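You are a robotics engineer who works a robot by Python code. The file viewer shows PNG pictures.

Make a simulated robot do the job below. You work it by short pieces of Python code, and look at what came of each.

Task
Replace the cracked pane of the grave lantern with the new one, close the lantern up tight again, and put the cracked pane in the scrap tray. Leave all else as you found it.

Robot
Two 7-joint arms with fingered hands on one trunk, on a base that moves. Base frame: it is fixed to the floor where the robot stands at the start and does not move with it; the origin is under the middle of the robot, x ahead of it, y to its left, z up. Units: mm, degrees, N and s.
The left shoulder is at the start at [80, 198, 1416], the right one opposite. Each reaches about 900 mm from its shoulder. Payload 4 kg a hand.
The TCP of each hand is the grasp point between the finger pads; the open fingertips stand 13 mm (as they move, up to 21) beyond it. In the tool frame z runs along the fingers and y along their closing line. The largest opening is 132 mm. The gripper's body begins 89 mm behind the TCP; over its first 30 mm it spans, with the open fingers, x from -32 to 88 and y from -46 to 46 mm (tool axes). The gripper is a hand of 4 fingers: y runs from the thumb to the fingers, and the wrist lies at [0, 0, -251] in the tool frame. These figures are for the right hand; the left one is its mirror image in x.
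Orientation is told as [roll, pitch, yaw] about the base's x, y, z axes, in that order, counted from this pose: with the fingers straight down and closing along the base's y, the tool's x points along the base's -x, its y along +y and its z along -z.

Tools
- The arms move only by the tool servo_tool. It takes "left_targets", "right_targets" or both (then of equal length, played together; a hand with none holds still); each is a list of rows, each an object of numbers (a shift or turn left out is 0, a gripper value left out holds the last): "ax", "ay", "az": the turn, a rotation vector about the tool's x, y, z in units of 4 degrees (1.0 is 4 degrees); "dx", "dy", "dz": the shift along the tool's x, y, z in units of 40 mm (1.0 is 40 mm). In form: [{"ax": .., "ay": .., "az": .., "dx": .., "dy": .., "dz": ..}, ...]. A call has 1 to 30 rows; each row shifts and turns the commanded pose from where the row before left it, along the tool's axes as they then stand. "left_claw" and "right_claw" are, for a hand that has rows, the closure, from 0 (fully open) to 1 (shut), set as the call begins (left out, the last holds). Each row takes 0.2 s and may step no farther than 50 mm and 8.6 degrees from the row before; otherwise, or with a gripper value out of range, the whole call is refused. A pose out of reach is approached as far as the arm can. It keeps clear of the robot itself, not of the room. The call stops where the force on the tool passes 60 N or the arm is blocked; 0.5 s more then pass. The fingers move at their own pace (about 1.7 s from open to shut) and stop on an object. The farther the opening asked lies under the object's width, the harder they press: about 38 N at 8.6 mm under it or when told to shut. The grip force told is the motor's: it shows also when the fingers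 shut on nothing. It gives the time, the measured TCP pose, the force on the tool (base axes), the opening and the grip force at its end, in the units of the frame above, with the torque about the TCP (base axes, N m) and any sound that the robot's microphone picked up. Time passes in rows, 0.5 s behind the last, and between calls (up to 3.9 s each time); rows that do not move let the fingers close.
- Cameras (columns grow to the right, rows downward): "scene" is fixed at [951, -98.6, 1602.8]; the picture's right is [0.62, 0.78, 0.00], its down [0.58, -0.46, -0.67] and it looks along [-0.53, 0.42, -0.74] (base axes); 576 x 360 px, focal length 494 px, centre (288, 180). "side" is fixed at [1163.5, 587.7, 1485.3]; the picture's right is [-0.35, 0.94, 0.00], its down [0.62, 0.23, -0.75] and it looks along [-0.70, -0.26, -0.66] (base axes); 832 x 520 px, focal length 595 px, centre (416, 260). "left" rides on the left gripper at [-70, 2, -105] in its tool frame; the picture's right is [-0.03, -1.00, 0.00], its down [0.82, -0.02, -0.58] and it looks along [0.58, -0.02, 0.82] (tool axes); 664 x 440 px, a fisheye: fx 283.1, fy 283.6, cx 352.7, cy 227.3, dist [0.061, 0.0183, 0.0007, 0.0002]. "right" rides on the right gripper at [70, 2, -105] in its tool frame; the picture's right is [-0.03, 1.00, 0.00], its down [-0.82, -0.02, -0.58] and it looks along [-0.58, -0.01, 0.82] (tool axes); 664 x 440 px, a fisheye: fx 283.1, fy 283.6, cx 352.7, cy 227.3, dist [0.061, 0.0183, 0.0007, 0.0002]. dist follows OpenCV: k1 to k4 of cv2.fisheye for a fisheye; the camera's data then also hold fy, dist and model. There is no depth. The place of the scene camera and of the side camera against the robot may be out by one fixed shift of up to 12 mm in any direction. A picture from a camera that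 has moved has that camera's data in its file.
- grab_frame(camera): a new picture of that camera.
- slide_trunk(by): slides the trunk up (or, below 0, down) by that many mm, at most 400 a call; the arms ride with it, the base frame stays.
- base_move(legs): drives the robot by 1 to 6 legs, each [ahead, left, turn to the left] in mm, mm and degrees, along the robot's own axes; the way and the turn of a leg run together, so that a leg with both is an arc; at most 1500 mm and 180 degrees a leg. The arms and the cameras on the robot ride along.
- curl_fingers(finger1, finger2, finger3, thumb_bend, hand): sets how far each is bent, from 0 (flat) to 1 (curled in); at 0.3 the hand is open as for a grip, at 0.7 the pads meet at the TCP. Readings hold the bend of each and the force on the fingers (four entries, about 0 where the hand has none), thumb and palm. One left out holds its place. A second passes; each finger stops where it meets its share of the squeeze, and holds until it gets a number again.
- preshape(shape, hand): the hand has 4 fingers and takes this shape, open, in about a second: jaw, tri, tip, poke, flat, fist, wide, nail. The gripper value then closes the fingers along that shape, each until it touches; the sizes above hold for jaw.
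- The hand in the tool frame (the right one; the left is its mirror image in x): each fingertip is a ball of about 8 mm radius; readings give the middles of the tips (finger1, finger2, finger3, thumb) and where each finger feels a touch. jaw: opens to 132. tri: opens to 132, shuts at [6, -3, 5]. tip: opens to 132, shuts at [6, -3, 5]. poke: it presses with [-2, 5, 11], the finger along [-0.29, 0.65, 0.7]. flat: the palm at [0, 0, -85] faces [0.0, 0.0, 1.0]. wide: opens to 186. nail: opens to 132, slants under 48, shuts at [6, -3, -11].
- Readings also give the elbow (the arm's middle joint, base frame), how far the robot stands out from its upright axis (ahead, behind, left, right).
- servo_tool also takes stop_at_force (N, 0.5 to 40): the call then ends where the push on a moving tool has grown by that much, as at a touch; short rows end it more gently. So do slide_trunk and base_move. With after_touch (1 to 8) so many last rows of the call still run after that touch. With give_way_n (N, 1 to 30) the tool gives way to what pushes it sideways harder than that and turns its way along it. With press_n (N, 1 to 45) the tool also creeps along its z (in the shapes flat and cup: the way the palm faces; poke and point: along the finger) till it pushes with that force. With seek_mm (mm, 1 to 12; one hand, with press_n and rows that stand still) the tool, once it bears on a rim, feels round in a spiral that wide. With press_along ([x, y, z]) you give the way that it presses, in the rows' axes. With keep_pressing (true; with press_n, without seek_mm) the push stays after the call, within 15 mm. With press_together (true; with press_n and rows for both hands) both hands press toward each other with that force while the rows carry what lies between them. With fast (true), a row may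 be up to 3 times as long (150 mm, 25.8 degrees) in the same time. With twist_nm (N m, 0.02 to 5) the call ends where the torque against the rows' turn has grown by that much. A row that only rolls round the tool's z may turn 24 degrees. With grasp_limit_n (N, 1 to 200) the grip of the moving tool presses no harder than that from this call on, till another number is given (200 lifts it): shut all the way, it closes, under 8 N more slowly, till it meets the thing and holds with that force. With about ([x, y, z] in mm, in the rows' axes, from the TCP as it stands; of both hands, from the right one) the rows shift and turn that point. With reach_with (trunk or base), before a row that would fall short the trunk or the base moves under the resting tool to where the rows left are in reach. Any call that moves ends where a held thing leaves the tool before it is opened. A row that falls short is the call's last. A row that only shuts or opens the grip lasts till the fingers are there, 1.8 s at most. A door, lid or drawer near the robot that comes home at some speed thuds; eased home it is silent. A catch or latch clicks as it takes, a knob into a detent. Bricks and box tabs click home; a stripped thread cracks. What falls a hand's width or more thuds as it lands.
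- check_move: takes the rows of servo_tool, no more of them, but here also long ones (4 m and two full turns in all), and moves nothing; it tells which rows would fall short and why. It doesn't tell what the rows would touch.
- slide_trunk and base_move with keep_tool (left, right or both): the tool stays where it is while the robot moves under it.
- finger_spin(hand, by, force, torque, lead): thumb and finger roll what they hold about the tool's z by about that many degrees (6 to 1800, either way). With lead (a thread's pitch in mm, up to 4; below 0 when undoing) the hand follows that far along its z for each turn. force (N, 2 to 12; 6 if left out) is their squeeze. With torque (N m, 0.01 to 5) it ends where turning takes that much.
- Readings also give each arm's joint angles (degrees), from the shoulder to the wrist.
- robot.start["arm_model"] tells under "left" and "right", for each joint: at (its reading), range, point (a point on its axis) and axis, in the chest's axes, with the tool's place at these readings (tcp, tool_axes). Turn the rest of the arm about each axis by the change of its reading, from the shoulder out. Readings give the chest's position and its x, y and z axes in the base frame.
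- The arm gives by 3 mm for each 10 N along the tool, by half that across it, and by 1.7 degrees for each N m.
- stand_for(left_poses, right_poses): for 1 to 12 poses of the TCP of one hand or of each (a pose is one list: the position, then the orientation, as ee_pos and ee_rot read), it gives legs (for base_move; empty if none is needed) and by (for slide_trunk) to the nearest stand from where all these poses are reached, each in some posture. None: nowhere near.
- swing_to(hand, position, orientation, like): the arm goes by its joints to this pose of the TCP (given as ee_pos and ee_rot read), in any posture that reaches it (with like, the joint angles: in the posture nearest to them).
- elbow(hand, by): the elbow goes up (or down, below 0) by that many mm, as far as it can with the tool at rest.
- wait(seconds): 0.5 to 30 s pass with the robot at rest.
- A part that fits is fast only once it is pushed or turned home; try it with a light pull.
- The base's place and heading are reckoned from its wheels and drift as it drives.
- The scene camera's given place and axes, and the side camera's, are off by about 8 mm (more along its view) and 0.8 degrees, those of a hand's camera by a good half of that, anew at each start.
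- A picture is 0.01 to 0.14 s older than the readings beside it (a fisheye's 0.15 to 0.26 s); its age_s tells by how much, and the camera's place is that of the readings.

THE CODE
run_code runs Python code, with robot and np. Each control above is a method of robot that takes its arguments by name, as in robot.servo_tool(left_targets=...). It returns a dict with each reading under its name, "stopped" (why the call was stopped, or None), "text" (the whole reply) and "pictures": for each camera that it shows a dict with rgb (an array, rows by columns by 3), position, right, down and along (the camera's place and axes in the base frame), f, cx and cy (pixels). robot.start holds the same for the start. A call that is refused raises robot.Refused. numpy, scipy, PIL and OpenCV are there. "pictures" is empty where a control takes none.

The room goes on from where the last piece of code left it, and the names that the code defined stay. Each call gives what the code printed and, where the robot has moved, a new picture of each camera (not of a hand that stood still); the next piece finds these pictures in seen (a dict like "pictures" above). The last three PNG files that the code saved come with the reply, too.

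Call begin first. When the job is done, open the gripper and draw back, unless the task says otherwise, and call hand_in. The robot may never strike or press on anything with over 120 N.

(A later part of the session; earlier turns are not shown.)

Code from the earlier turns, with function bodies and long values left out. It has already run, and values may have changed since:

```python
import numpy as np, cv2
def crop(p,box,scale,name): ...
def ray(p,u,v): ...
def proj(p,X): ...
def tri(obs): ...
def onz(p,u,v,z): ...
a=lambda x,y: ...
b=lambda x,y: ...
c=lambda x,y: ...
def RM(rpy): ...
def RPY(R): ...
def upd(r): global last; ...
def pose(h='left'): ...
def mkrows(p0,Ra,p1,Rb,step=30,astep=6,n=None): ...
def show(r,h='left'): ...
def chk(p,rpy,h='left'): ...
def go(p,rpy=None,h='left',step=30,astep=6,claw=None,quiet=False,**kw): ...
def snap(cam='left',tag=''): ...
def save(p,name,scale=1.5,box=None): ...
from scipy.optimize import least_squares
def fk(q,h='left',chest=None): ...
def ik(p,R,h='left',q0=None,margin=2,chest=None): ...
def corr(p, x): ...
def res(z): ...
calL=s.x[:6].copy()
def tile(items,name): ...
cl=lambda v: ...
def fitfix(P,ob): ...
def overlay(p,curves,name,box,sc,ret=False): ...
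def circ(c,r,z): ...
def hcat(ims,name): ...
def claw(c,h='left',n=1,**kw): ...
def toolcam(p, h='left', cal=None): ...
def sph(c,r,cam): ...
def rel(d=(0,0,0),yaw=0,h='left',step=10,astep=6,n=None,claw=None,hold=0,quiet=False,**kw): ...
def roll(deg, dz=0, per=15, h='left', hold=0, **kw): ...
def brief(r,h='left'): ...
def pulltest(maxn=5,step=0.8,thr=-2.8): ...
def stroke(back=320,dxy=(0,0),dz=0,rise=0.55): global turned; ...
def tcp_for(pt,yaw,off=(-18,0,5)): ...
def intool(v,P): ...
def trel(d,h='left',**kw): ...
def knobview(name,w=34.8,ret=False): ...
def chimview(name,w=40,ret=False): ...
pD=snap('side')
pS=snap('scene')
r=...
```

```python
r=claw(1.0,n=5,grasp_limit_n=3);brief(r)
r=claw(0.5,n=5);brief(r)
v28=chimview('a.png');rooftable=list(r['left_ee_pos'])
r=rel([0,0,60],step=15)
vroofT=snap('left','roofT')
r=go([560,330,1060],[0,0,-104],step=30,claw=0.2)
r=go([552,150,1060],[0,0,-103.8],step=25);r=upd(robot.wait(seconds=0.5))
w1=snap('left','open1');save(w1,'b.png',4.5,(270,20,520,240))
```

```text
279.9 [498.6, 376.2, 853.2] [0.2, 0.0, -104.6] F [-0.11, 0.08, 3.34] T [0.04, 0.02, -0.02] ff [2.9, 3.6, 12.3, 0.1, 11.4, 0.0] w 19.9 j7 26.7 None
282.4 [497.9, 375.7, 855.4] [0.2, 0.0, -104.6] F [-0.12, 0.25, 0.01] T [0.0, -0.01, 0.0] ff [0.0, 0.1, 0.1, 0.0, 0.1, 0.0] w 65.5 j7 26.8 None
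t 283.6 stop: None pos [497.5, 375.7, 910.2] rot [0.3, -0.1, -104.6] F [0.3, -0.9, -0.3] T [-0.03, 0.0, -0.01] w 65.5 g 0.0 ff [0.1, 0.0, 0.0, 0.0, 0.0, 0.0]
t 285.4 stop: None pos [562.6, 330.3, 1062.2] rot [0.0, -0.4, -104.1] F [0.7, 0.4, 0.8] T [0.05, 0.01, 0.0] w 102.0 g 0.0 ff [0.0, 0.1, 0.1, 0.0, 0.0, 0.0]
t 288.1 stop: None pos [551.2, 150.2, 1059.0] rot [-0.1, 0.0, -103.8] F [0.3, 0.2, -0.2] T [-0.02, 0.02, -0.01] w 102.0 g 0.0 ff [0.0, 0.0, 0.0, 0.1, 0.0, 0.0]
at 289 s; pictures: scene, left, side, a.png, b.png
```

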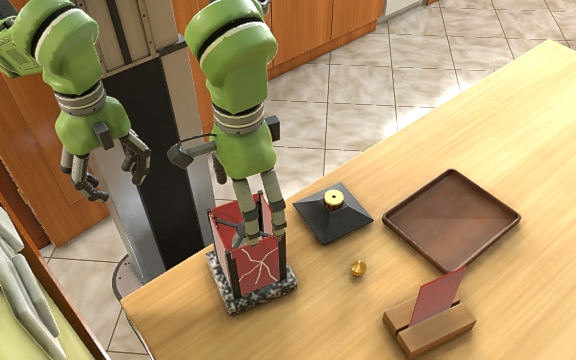

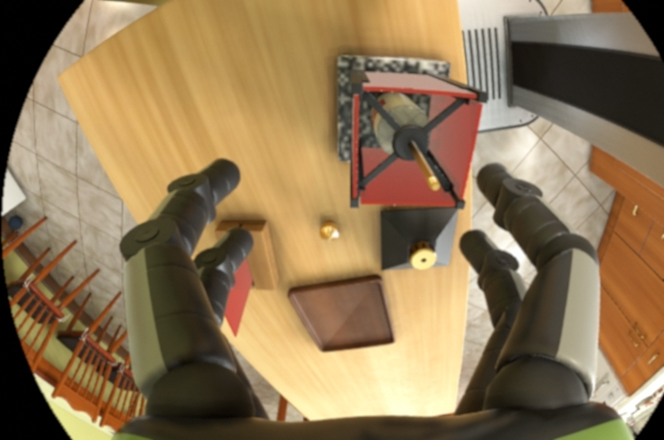

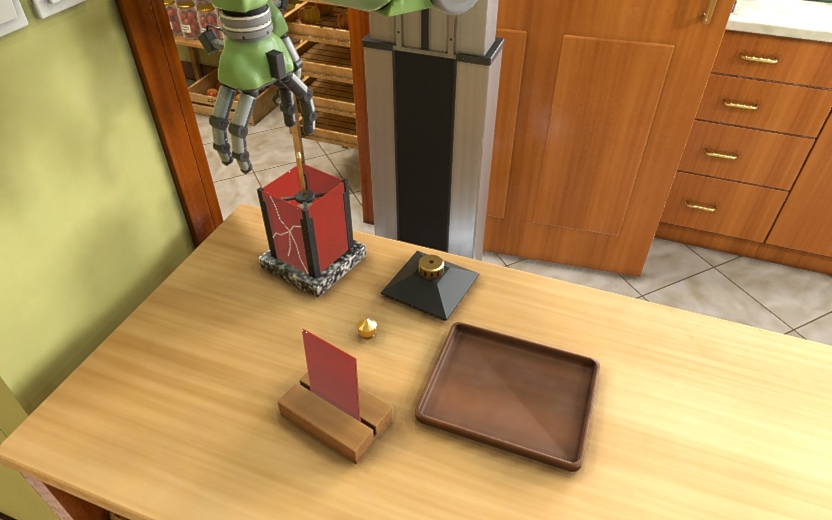

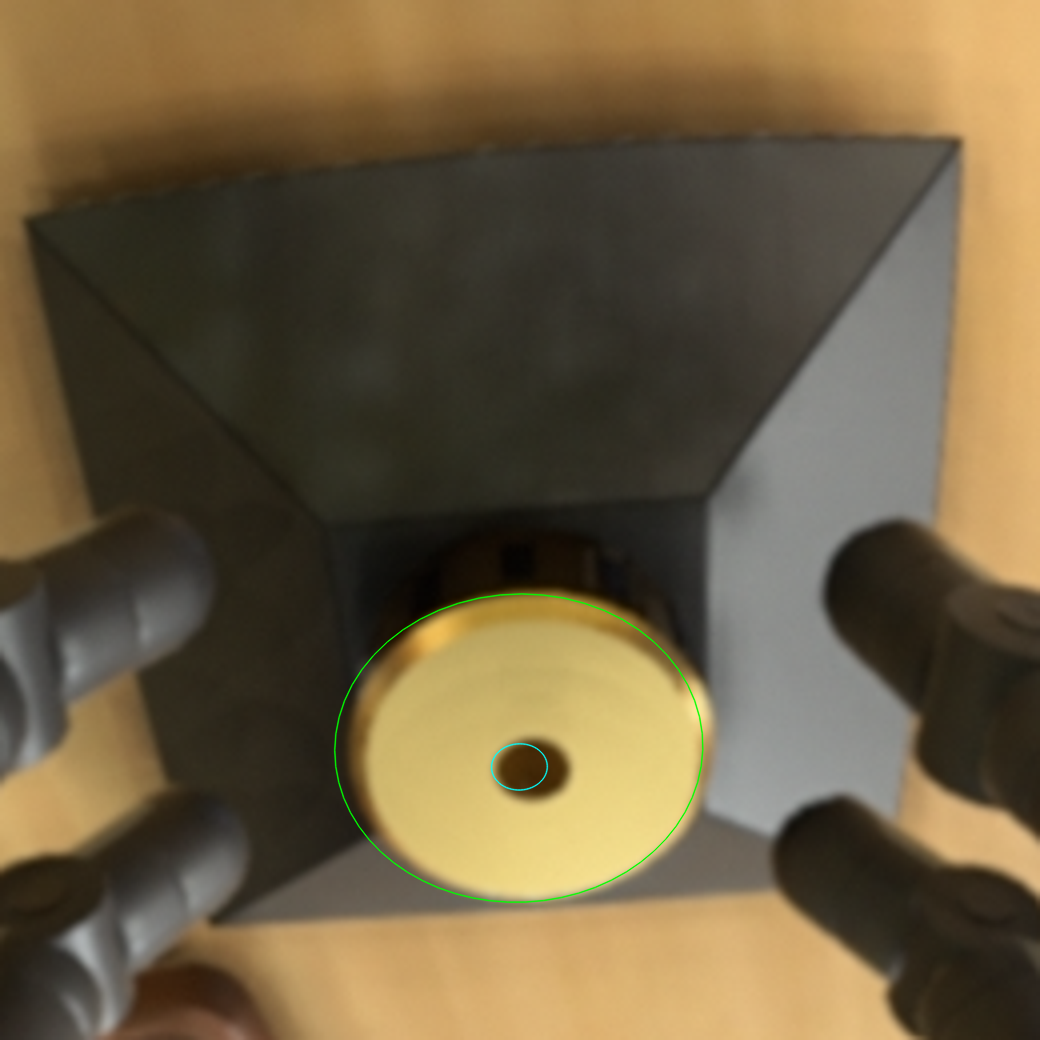

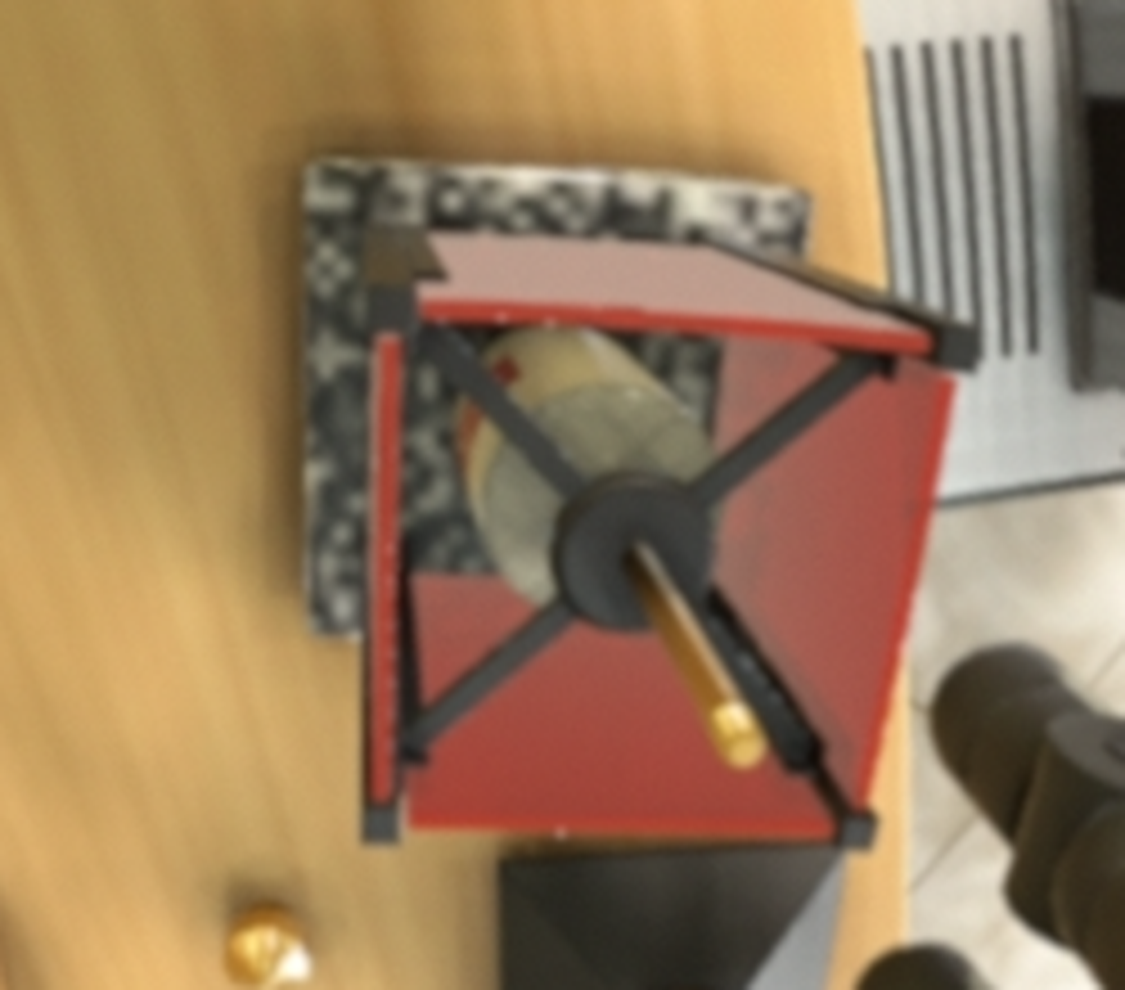

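```python
r=go([640,140,1055],[0,0,-104],step=25)
r=go([625,138,990],[0,0,-14],step=20,claw=0.0);r=upd(robot.wait(seconds=0.5))
w2=snap('left','open2');save(w2,'a.png',5,(270,130,460,340))
r=go([620,200,1050],[0,0,-14],step=20)
r=go([575,230,1050],[0,0,-30],step=20);r=upd(robot.wait(seconds=0.5))
w3=snap('left','open3');save(w3,'b.png',5,(370,100,590,320))
r=go([585,150,1060],[0,0,-60],step=20);r=upd(robot.wait(seconds=0.5))
w4=snap('left','open4');save(w4,'c.png',5,(310,50,520,270))
```

```text
t 290.0 stop: None pos [640.3, 141.4, 1053.7] rot [-0.2, 0.0, -103.8] F [0.5, -0.3, -0.4] T [0.0, -0.02, 0.01] w 102.0 g 0.1 ff [0.0, 0.0, 0.0, 0.0, 0.1, 0.0]
t 293.4 stop: None pos [624.0, 135.8, 990.4] rot [0.0, -0.2, -13.9] F [-0.3, -1.2, 0.0] T [0.01, 0.02, 0.01] w 131.9 g 0.1 ff [0.1, 0.0, 0.0, 0.0, 0.1, 0.0]
t 295.4 stop: None pos [620.3, 199.4, 1052.3] rot [0.1, -0.1, -14.0] F [-0.7, 0.3, 0.3] T [-0.01, 0.01, 0.03] w 131.9 g 0.1 ff [0.0, 0.1, 0.0, 0.1, 0.0, 0.1]
t 296.6 stop: None pos [574.5, 231.4, 1050.5] rot [0.2, 0.0, -30.2] F [0.2, 0.1, 0.0] T [0.0, 0.03, 0.02] w 131.9 g 0.0 ff [0.1, 0.1, 0.1, 0.0, 0.1, 0.1]
t 298.6 stop: None pos [585.7, 149.1, 1058.5] rot [-0.4, -0.1, -60.2] F [0.0, -0.4, -0.3] T [0.01, 0.02, 0.0] w 131.9 g 0.1 ff [0.1, 0.0, 0.0, 0.1, 0.0, 0.1]
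at 299 s; pictures: scene, left, side, a.png, b.png, c.png
```

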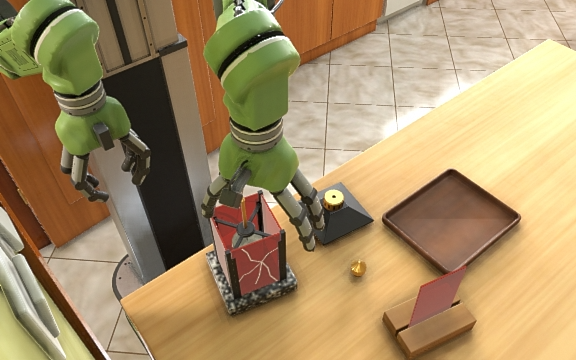

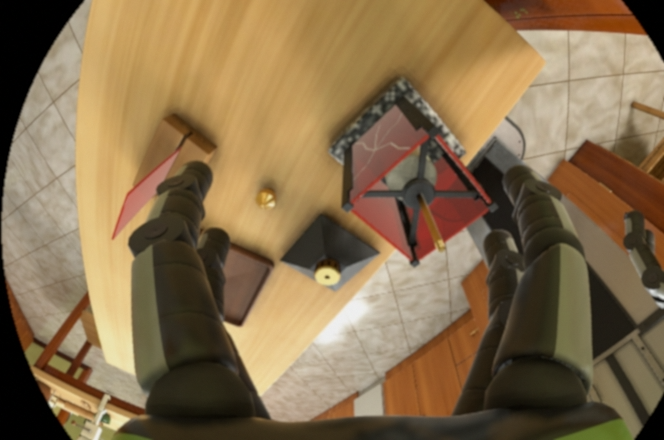

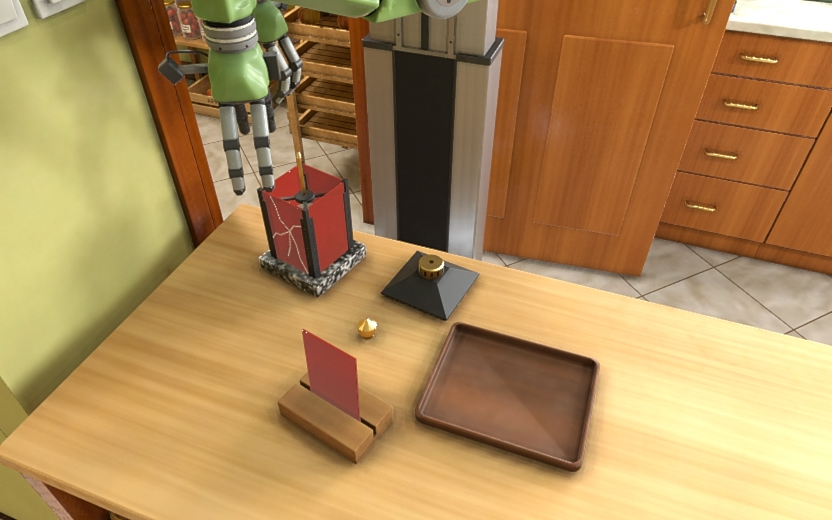

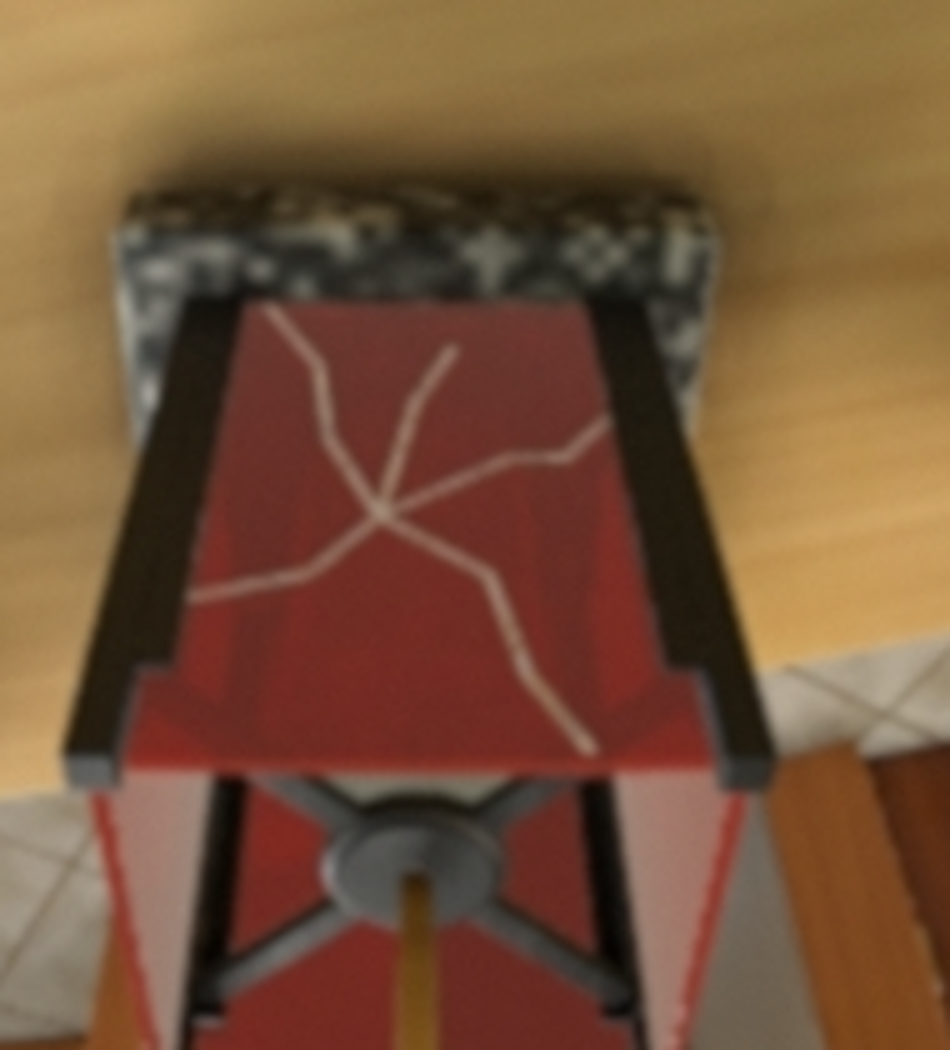

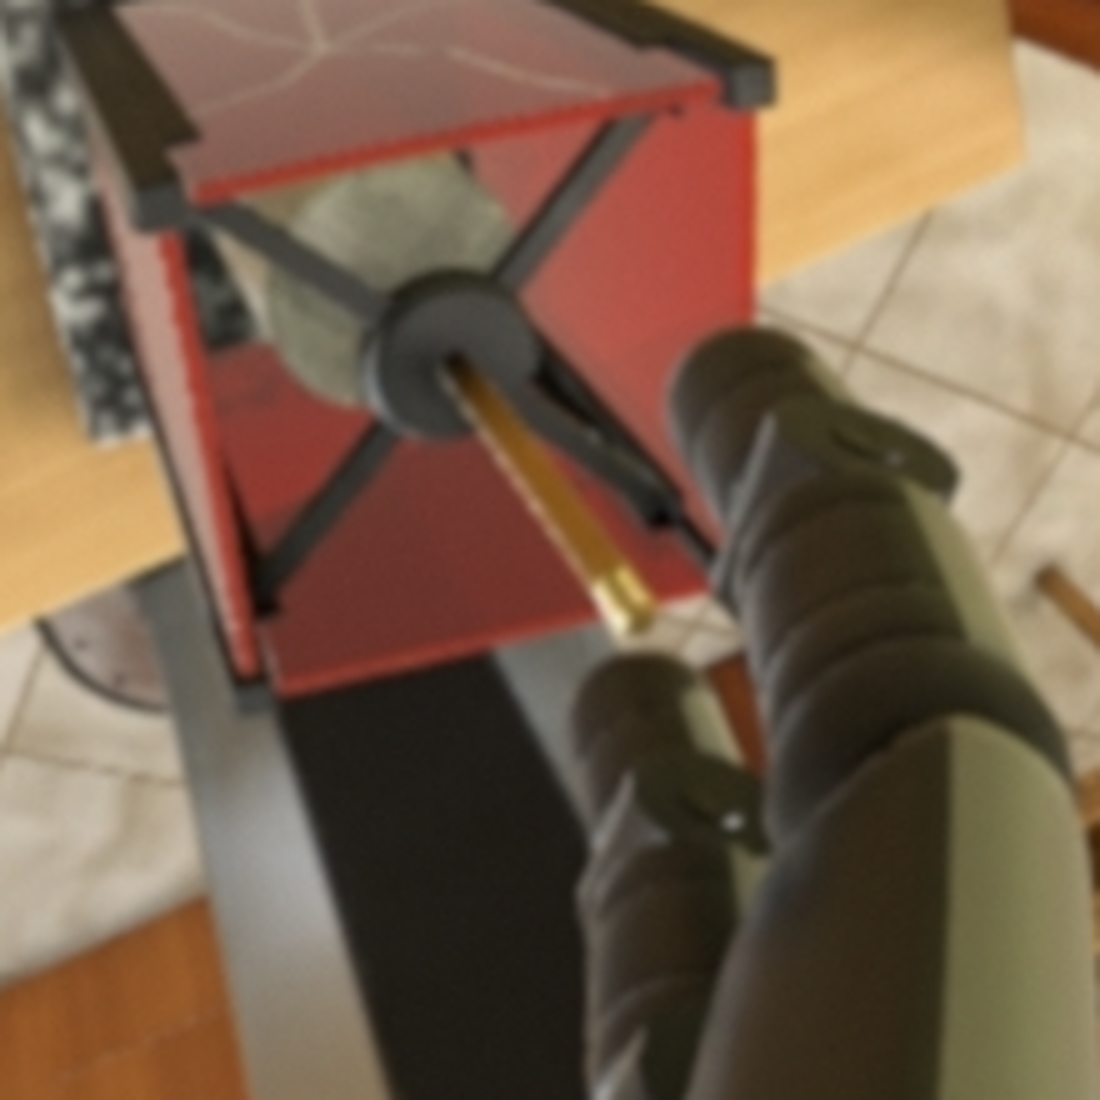

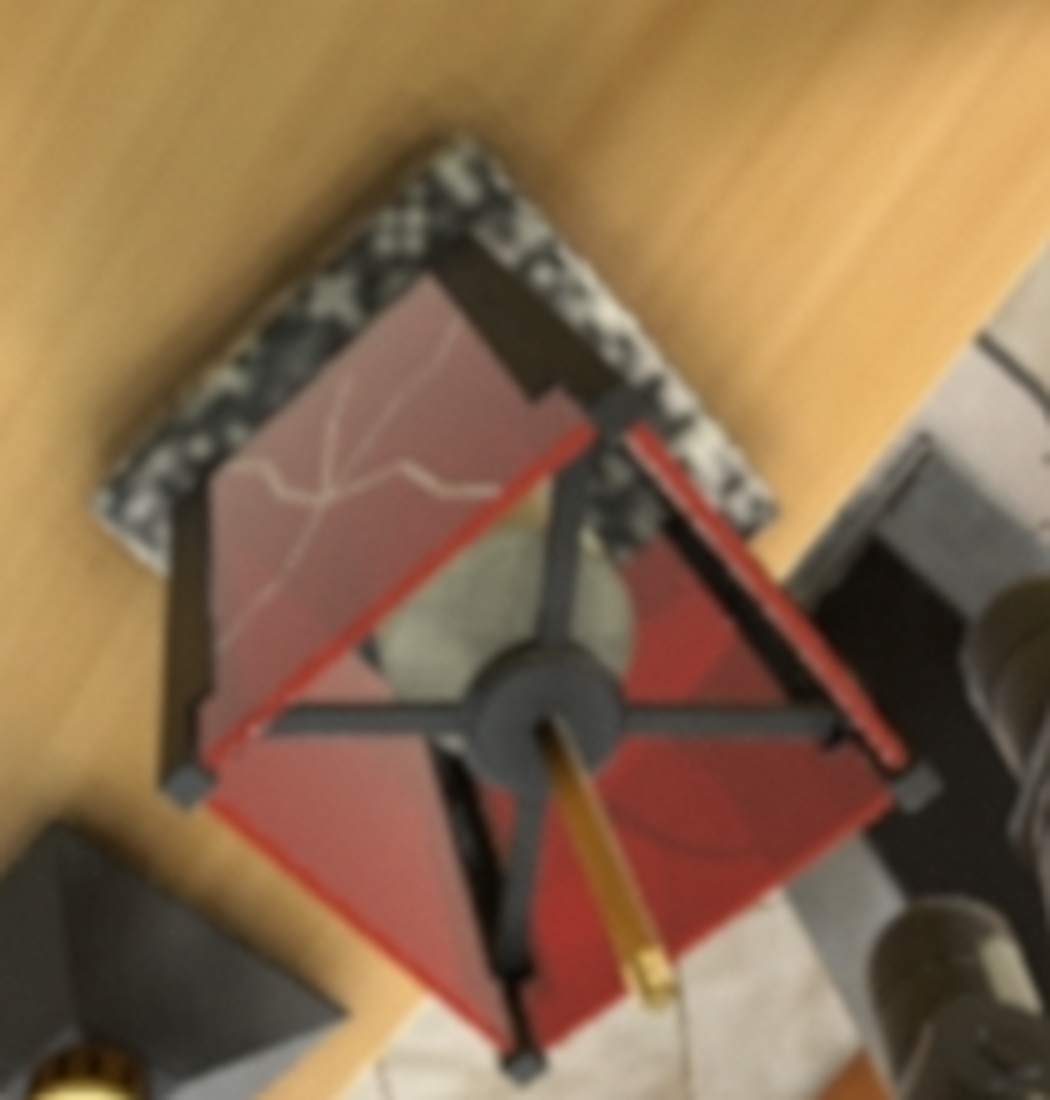

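```python
def LF(par):
    c,s_=np.cos(np.radians(par[2])),np.sin(np.radians(par[2]))
    return np.array([par[0],par[1],0]),np.array([[c,-s_,0],[s_,c,0],[0,0,1]])
O=[(w1,(270,20,4.5),dict(A=(393,307),B=(381,823),C=(855,829),D=(958,345),rod=(742,745),hub=(636,552))),
(w2,(270,130,5),dict(B=(93,769),A=(746,771),lipA=(672,668),lipB=(166,668),botA=(588,301),botB=(245,300),crack=(381,514),hub=(417,878))),
(w3,(370,100,5),dict(B=(161,207),A=(748,86),C=(254,697),rod=(630,615),hub=(452,362),crack=(322,48),lipB=(198,137),lipA=(643,43))),
(w4,(310,50,5),dict(A=(622,412),B=(188,784),C=(524,1066),D=(912,786),rod=(657,990),hub=(548,722),crack=(325,498),lipA=(531,402),botA=(428,272),botB=(210,485)))]
def model(z):
    o,Rm=LF(z);a_,zt,zr,zh,lx,ly,lz,bx,by,bz,kx,ky,kz=z[3:16]
    L=dict(A=(a_,-a_,zt),B=(a_,a_,zt),C=(-a_,a_,zt),D=(-a_,-a_,zt),rod=(0,0,zr),hub=(0,0,zh),lipA=(lx,-ly,lz),lipB=(lx,ly,lz),botA=(bx,-by,bz),botB=(bx,by,bz),crack=(kx,ky,kz))
    return {k:o+Rm@np.array(v) for k,v in L.items()}
def res2(z):
    M=model(z);out=[]
    for i,(v,(ox,oy,sc),o) in enumerate(O):
        q=toolcam(v);q2=corr(v,calL);q['position']=(q['position']+q2['position'])/2+z[16+3*i:19+3*i]
        for n,(u_,v_) in o.items(): out+=list((proj(q,M[n])[0]-np.array([ox+u_/sc,oy+v_/sc]))/0.4)
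    return np.r_[out,z[16:]/0.7]
z0=np.r_[508.4,166,-13.7,44,962,1022,945,47,35,945,45,35,828,45,0,905,np.zeros(12)]
s2=least_squares(res2,z0);print(s2.x[:16]);print(s2.x[16:]);print(np.sqrt(np.mean(s2.fun**2)))
LP=s2.x.copy();M=model(LP);print(M)
Lo,LR=LF(LP)
def camfix(i):
    v=O[i][0];q=toolcam(v);q2=corr(v,calL);q['position']=(q['position']+q2['position'])/2+LP[16+3*i:19+3*i];return q
def onplane(q,u,v,axis,val):
    o,d=ray(q,u,v);o=LR.T@(o-Lo);d=LR.T@d;return o+d*(val-o[axis])/d[axis]
q=camfix(0)
for n,(u,v) in dict(paneA_out=(378,336),paneA_in=(399,336),paneB_out=(373,800),paneB_in=(392,800),postAo=(371,283),postAi=(416,328),postBo=(362,843),postBi=(399,803)).items(): print(n,onplane(q,270+u/4.5,20+v/4.5,2,LP[4]-0.5))
q=camfix(1)
for n,(u,v) in dict(panetop=(420,768),paneTA=(718,768),paneTB=(125,768)).items(): print(n,onplane(q,270+u/5,130+v/5,0,LP[3]))
q=camfix(3)
for n,(u,v) in dict(panetop=(420,590),paneTA=(590,428),paneTB=(208,757)).items(): print(n,onplane(q,310+u/5,50+v/5,0,LP[3]))
```

```text
[ 508.47  166.37  -13.63   45.69  962.07 1018.29  942.42   49.67   36.62  945.19   48.9    36.44  830.9    48.09    6.28  904.95]
[-0.65  1.02 -0.21  0.85  0.3  -0.72  0.31 -1.53  0.37 -0.51  0.22  0.57]
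0.9357746166260509
{'A': array([542.1 , 111.2 , 962.07]), 'B': array([563.64, 200.  , 962.07]), 'C': array([474.84, 221.54, 962.07]), 'D': array([453.3 , 132.74, 962.07]), 'rod': array([ 508.47,  166.37, 1018.29]), 'hub': array([508.47, 166.37, 942.42]), 'lipA': array([548.11, 119.07, 945.19]), 'lipB': array([565.38, 190.25, 945.19]), 'botA': array([547.41, 119.43, 830.9 ]), 'botB': array([564.59, 190.25, 830.9 ]), 'crack': array([556.68, 161.14, 904.95])}
paneA_out [ 47.71 -41.12 961.57]
paneA_in [ 44.49 -41.17 961.57]
paneB_out [ 47.54  41.44 961.57]
paneB_in [ 44.07  41.4  961.57]
postAo [ 48.88 -49.32 961.57]
postAi [ 41.9  -42.46 961.57]
postBo [ 49.49  50.64 961.57]
postBi [ 42.78  42.02 961.57]
panetop [ 45.69   0.01 960.86]
paneTA [ 45.69 -41.5  961.3 ]
paneTB [ 45.69  40.85 961.69]
panetop [ 45.69  -5.24 964.06]
paneTA [ 45.69 -40.91 959.87]
paneTB [ 45.69  41.49 957.68]
at 299 s; pictures: none, as the robot has not moved
```

```python
YAW=LP[2]-90
def Lp(x,y,z): return Lo+LR@np.array([x,y,z],float)
def Lloc(P): return LR.T@(np.array(P)-Lo)
def seg(a,b,n=12): return np.linspace(a,b,n)
def poly(pts,n=8): return np.vstack([seg(pts[i],pts[i+1],n) for i in range(len(pts)-1)])
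def sq(x,y,h,z): return poly([Lp(x+sx*h,y+sy*h,z) for sx,sy in [(1,1),(1,-1),(-1,-1),(-1,1),(1,1)]],2)
frame=[sq(45.7,-45.7,3.5,962),sq(45.7,45.7,3.5,962),sq(-45.7,45.7,3.5,962),sq(-45.7,-45.7,3.5,962),circ(Lo,3,1018)]
r=go(Lp(45.9,0,1050),[0,0,YAW],step=20,claw=0.84)
r=go(Lp(45.9,0,1045),[0,0,YAW],step=20);r=upd(robot.wait(seconds=0.5));print(Lloc(r['left_ee_pos']))
w5=snap('left','pre');q=toolcam(w5)
tp=w5['tp']
overlay(q,frame+[seg(tp+w5['tR']@[-41,0,84],tp+w5['tR']@[41,0,84])],'a.png',(300,50,520,260),5)
```

```text
t 301.1 stop: None pos [553.9, 156.5, 1050.4] rot [0.1, 0.2, -103.5] F [0.2, 0.1, -0.4] T [-0.03, 0.01, 0.02] w 28.8 g 0.1 ff [0.1, 0.0, 0.0, 0.2, 0.1, 0.0]
t 301.8 stop: None pos [553.3, 156.7, 1046.5] rot [0.0, 0.2, -103.4] F [-0.6, -0.2, -0.3] T [0.02, 0.02, 0.0] w 21.8 g 0.1 ff [0.0, 0.0, 0.0, 0.1, 0.1, 0.0]
[  45.94    1.19 1046.5 ]
at 302 s; pictures: scene, left, side, a.png
```

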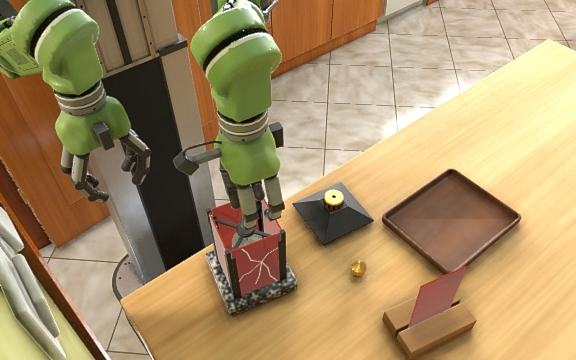

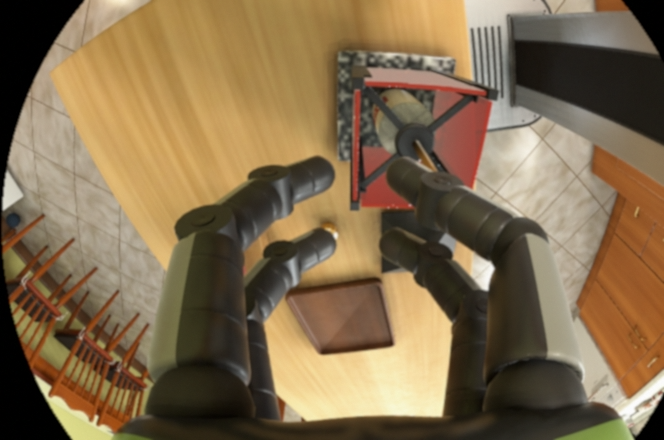

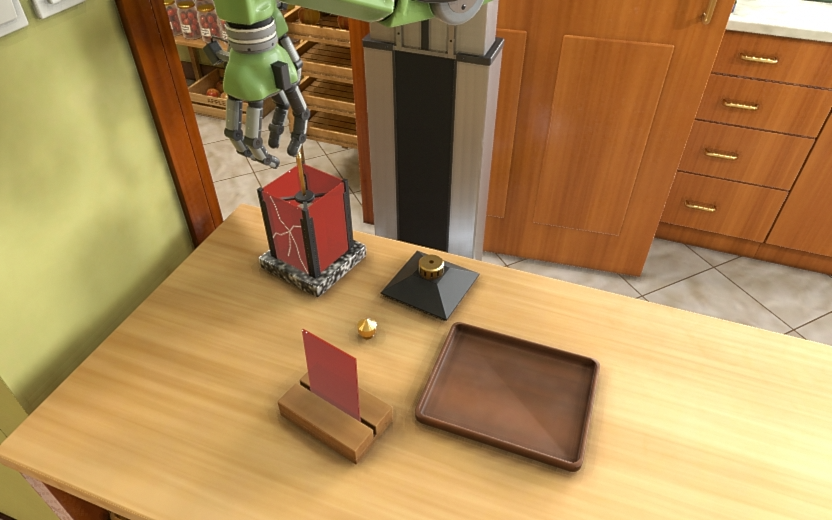

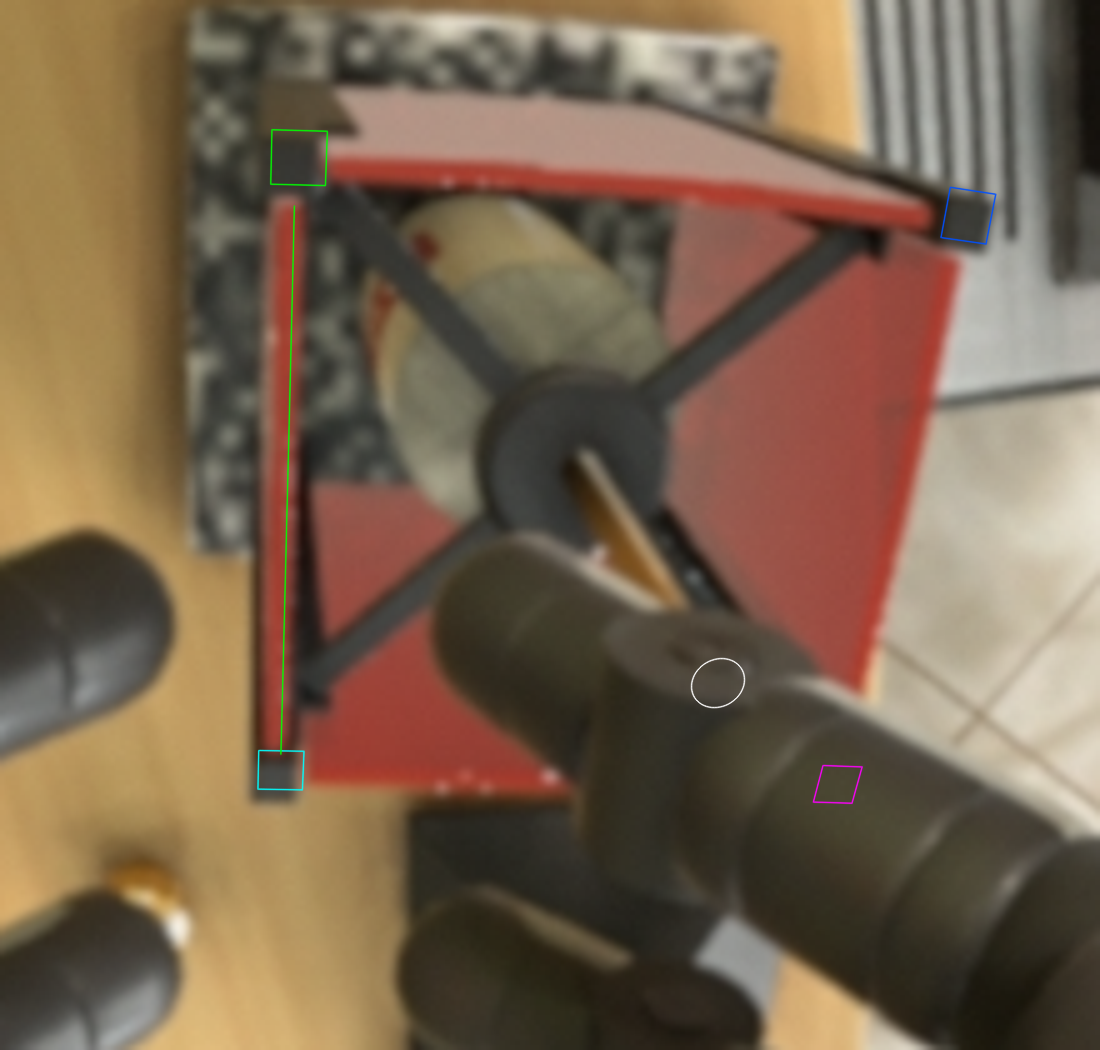

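```python
def lrel(d,**kw): return rel(LR@np.array(d,float),**kw)
r=lrel([0.6,-0.3,-70],step=5,stop_at_force=2.5);r=upd(robot.wait(seconds=0.5));print(Lloc(r['left_ee_pos']))
w6=snap('left','pre');q=toolcam(w6);tp=w6['tp'];dz=tp[2]-961
overlay(q,frame[:4]+[seg(tp+w6['tR']@[-41,0,dz],tp+w6['tR']@[41,0,dz])],'a.png',(290,50,540,290),4.5)
pD=snap('side');pS=snap('scene')
tile([(pD,(225,105,365,245),5),(pS,(195,160,310,280),6)],'b.png')
```

```text
t 305.7 stop: None pos [554.0, 156.7, 974.5] rot [0.0, 0.2, -103.4] F [-0.1, 0.3, 0.1] T [0.02, 0.01, -0.01] w 21.6 g 0.1 ff [0.0, 0.1, 0.0, 0.0, 0.0, 0.1]
[ 46.48   1.12 974.7 ]
at 306 s; pictures: scene, left, side, a.png, b.png
```

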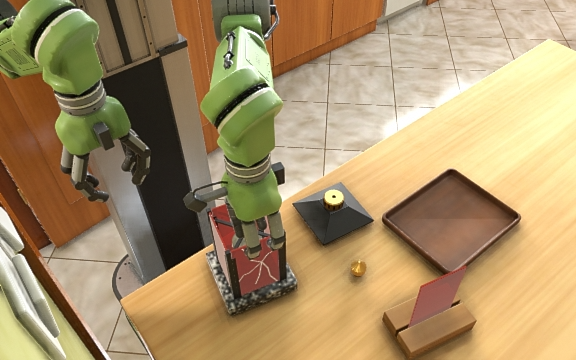

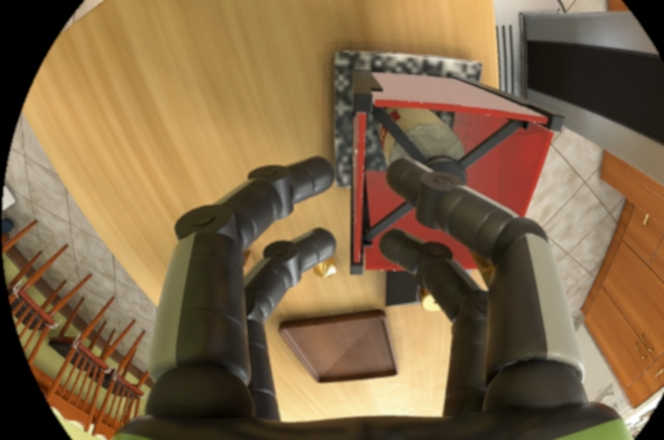

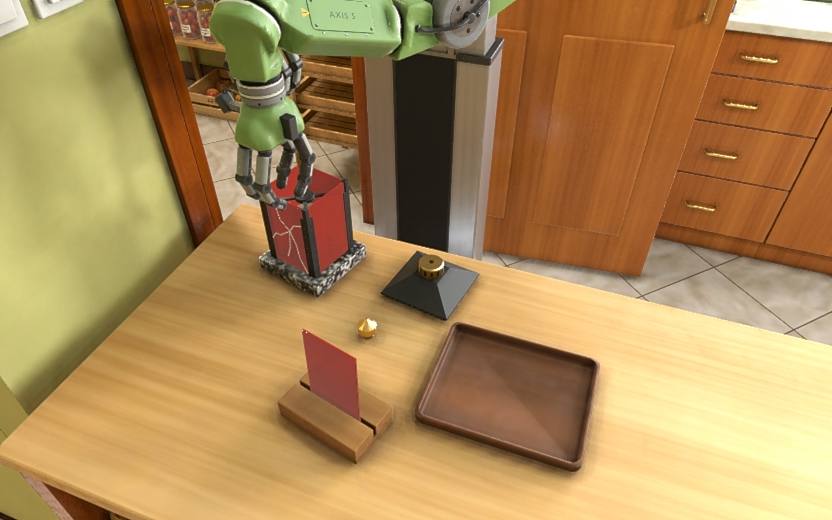

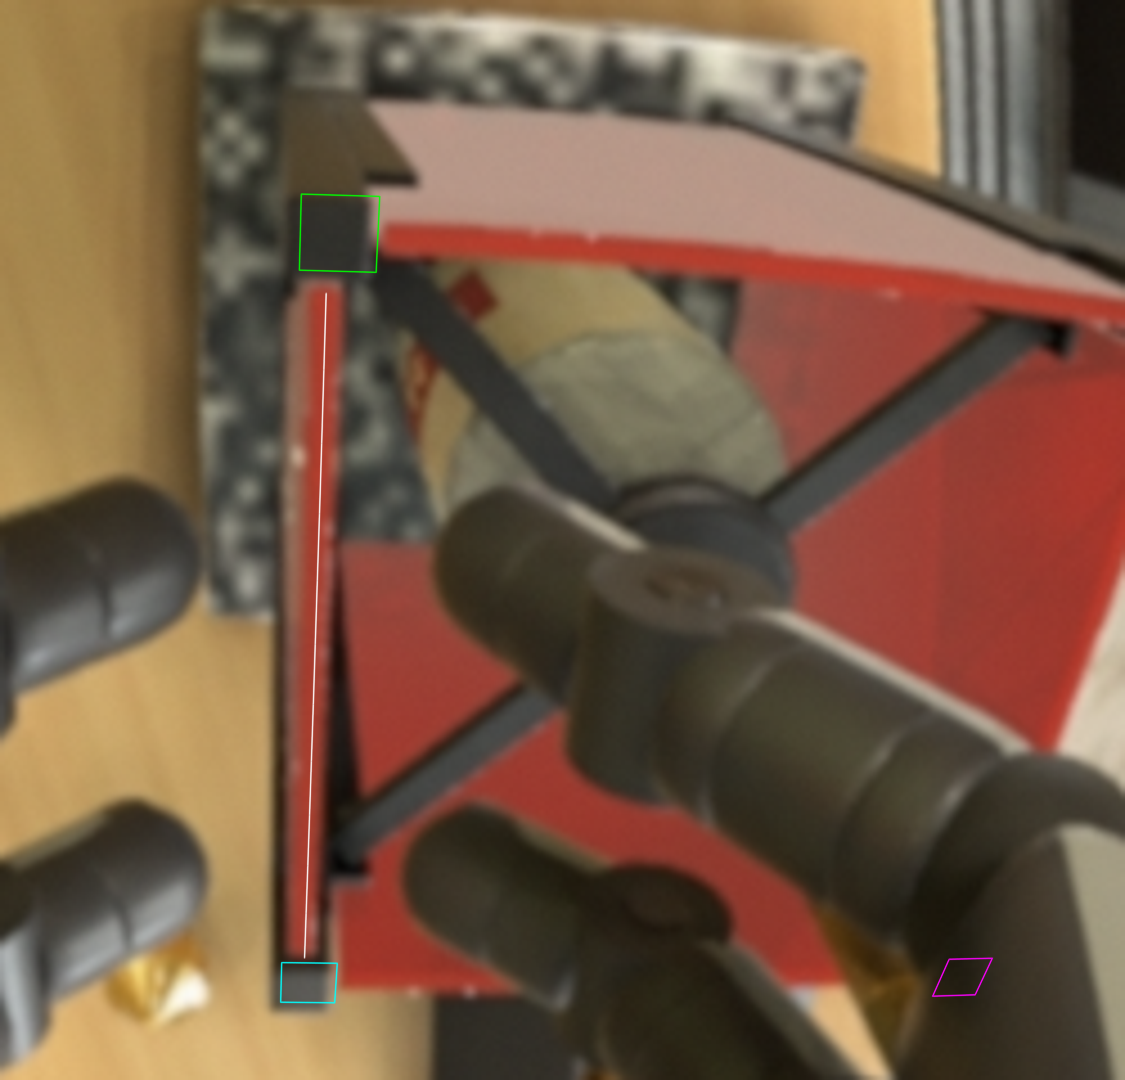

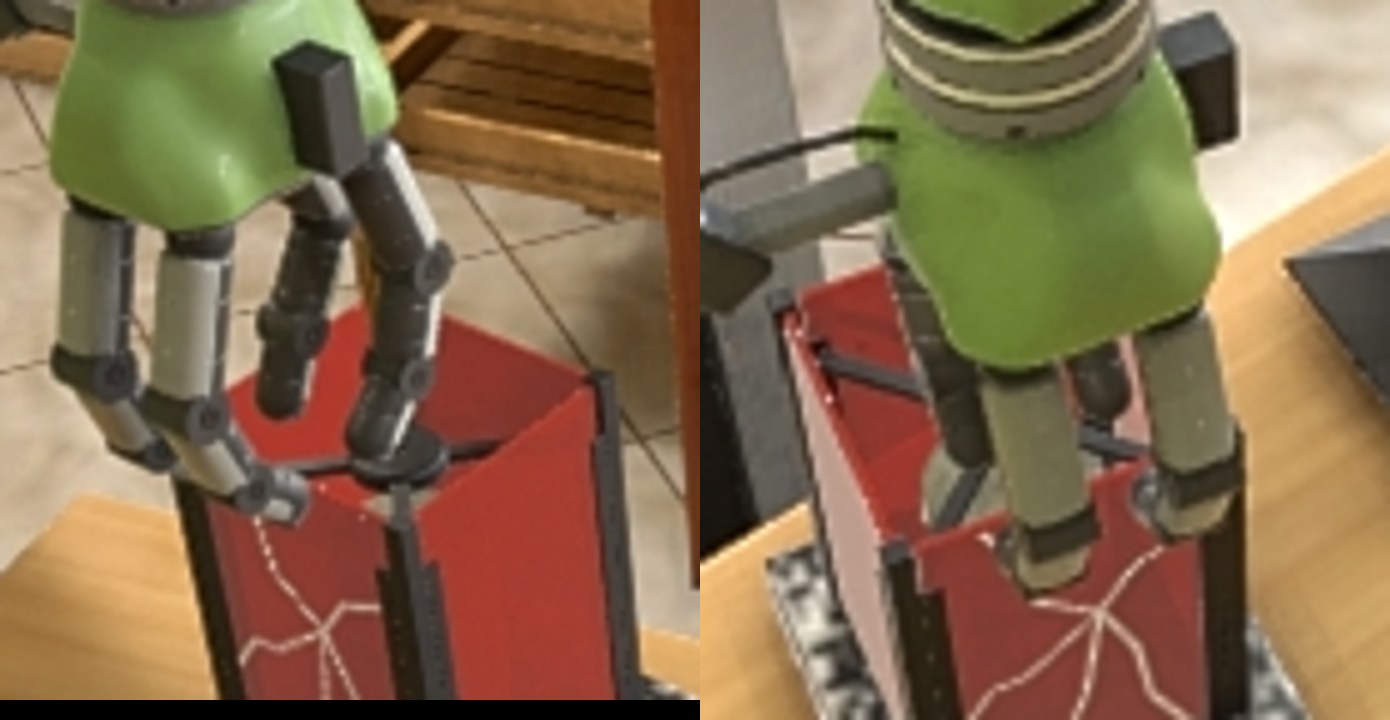

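```python
r=lrel([0,-0.5,-18.5],step=2,stop_at_force=2.0);r=upd(robot.wait(seconds=0.5));print(Lloc(r['left_ee_pos']))
w7=snap('left','pre');save(w7,'a.png',4,(280,40,540,320))
if not r['stopped']:
    r=claw(0.94,n=2,grasp_limit_n=7);brief(r)
    r=claw(1.0,n=2,grasp_limit_n=7);r=upd(robot.wait(seconds=1.0));brief(r);print(r['left_fingertips'],r.get('left_touch'),r['left_grip_force'])
    w8=snap('left','grip');save(w8,'b.png',4,(280,40,540,320))
```

```text
t 308.7 stop: None pos [553.4, 156.1, 956.4] rot [0.0, 0.2, -103.4] F [0.3, 0.6, -0.5] T [0.01, 0.0, -0.02] w 21.6 g 0.0 ff [0.0, 0.0, 0.0, 0.1, 0.0, 0.0]
[ 46.16   0.73 956.3 ]
310.5 [553.4, 156.2, 956.3] [0.0, 0.2, -103.4] F [-0.04, -0.12, 0.02] T [0.0, 0.01, 0.08] ff [0.0, 0.0, 0.0, 0.0, 0.1, 0.0] w 8.2 j7 67.3 None
312.6 [554.2, 154.5, 956.0] [0.0, 0.2, -103.4] F [-0.2, -0.17, 0.03] T [0.02, 0.02, -0.01] ff [5.9, 5.7, 5.8, 0.0, 5.9, 0.0] w 0.2 j7 67.3 None
[[-18.2, 6.5, 5.3], [18.1, 6.7, 5.2], [17.9, -7.8, 4.9], [-18.2, -6.6, 5.2]] [[-18.1, 0.5, 5.0], [18.2, 2.2, 5.2], [18.3, -1.5, 5.1], [-18.2, -1.6, 5.3]] 7.2
at 313 s; pictures: scene, left, side, a.png, b.png
```

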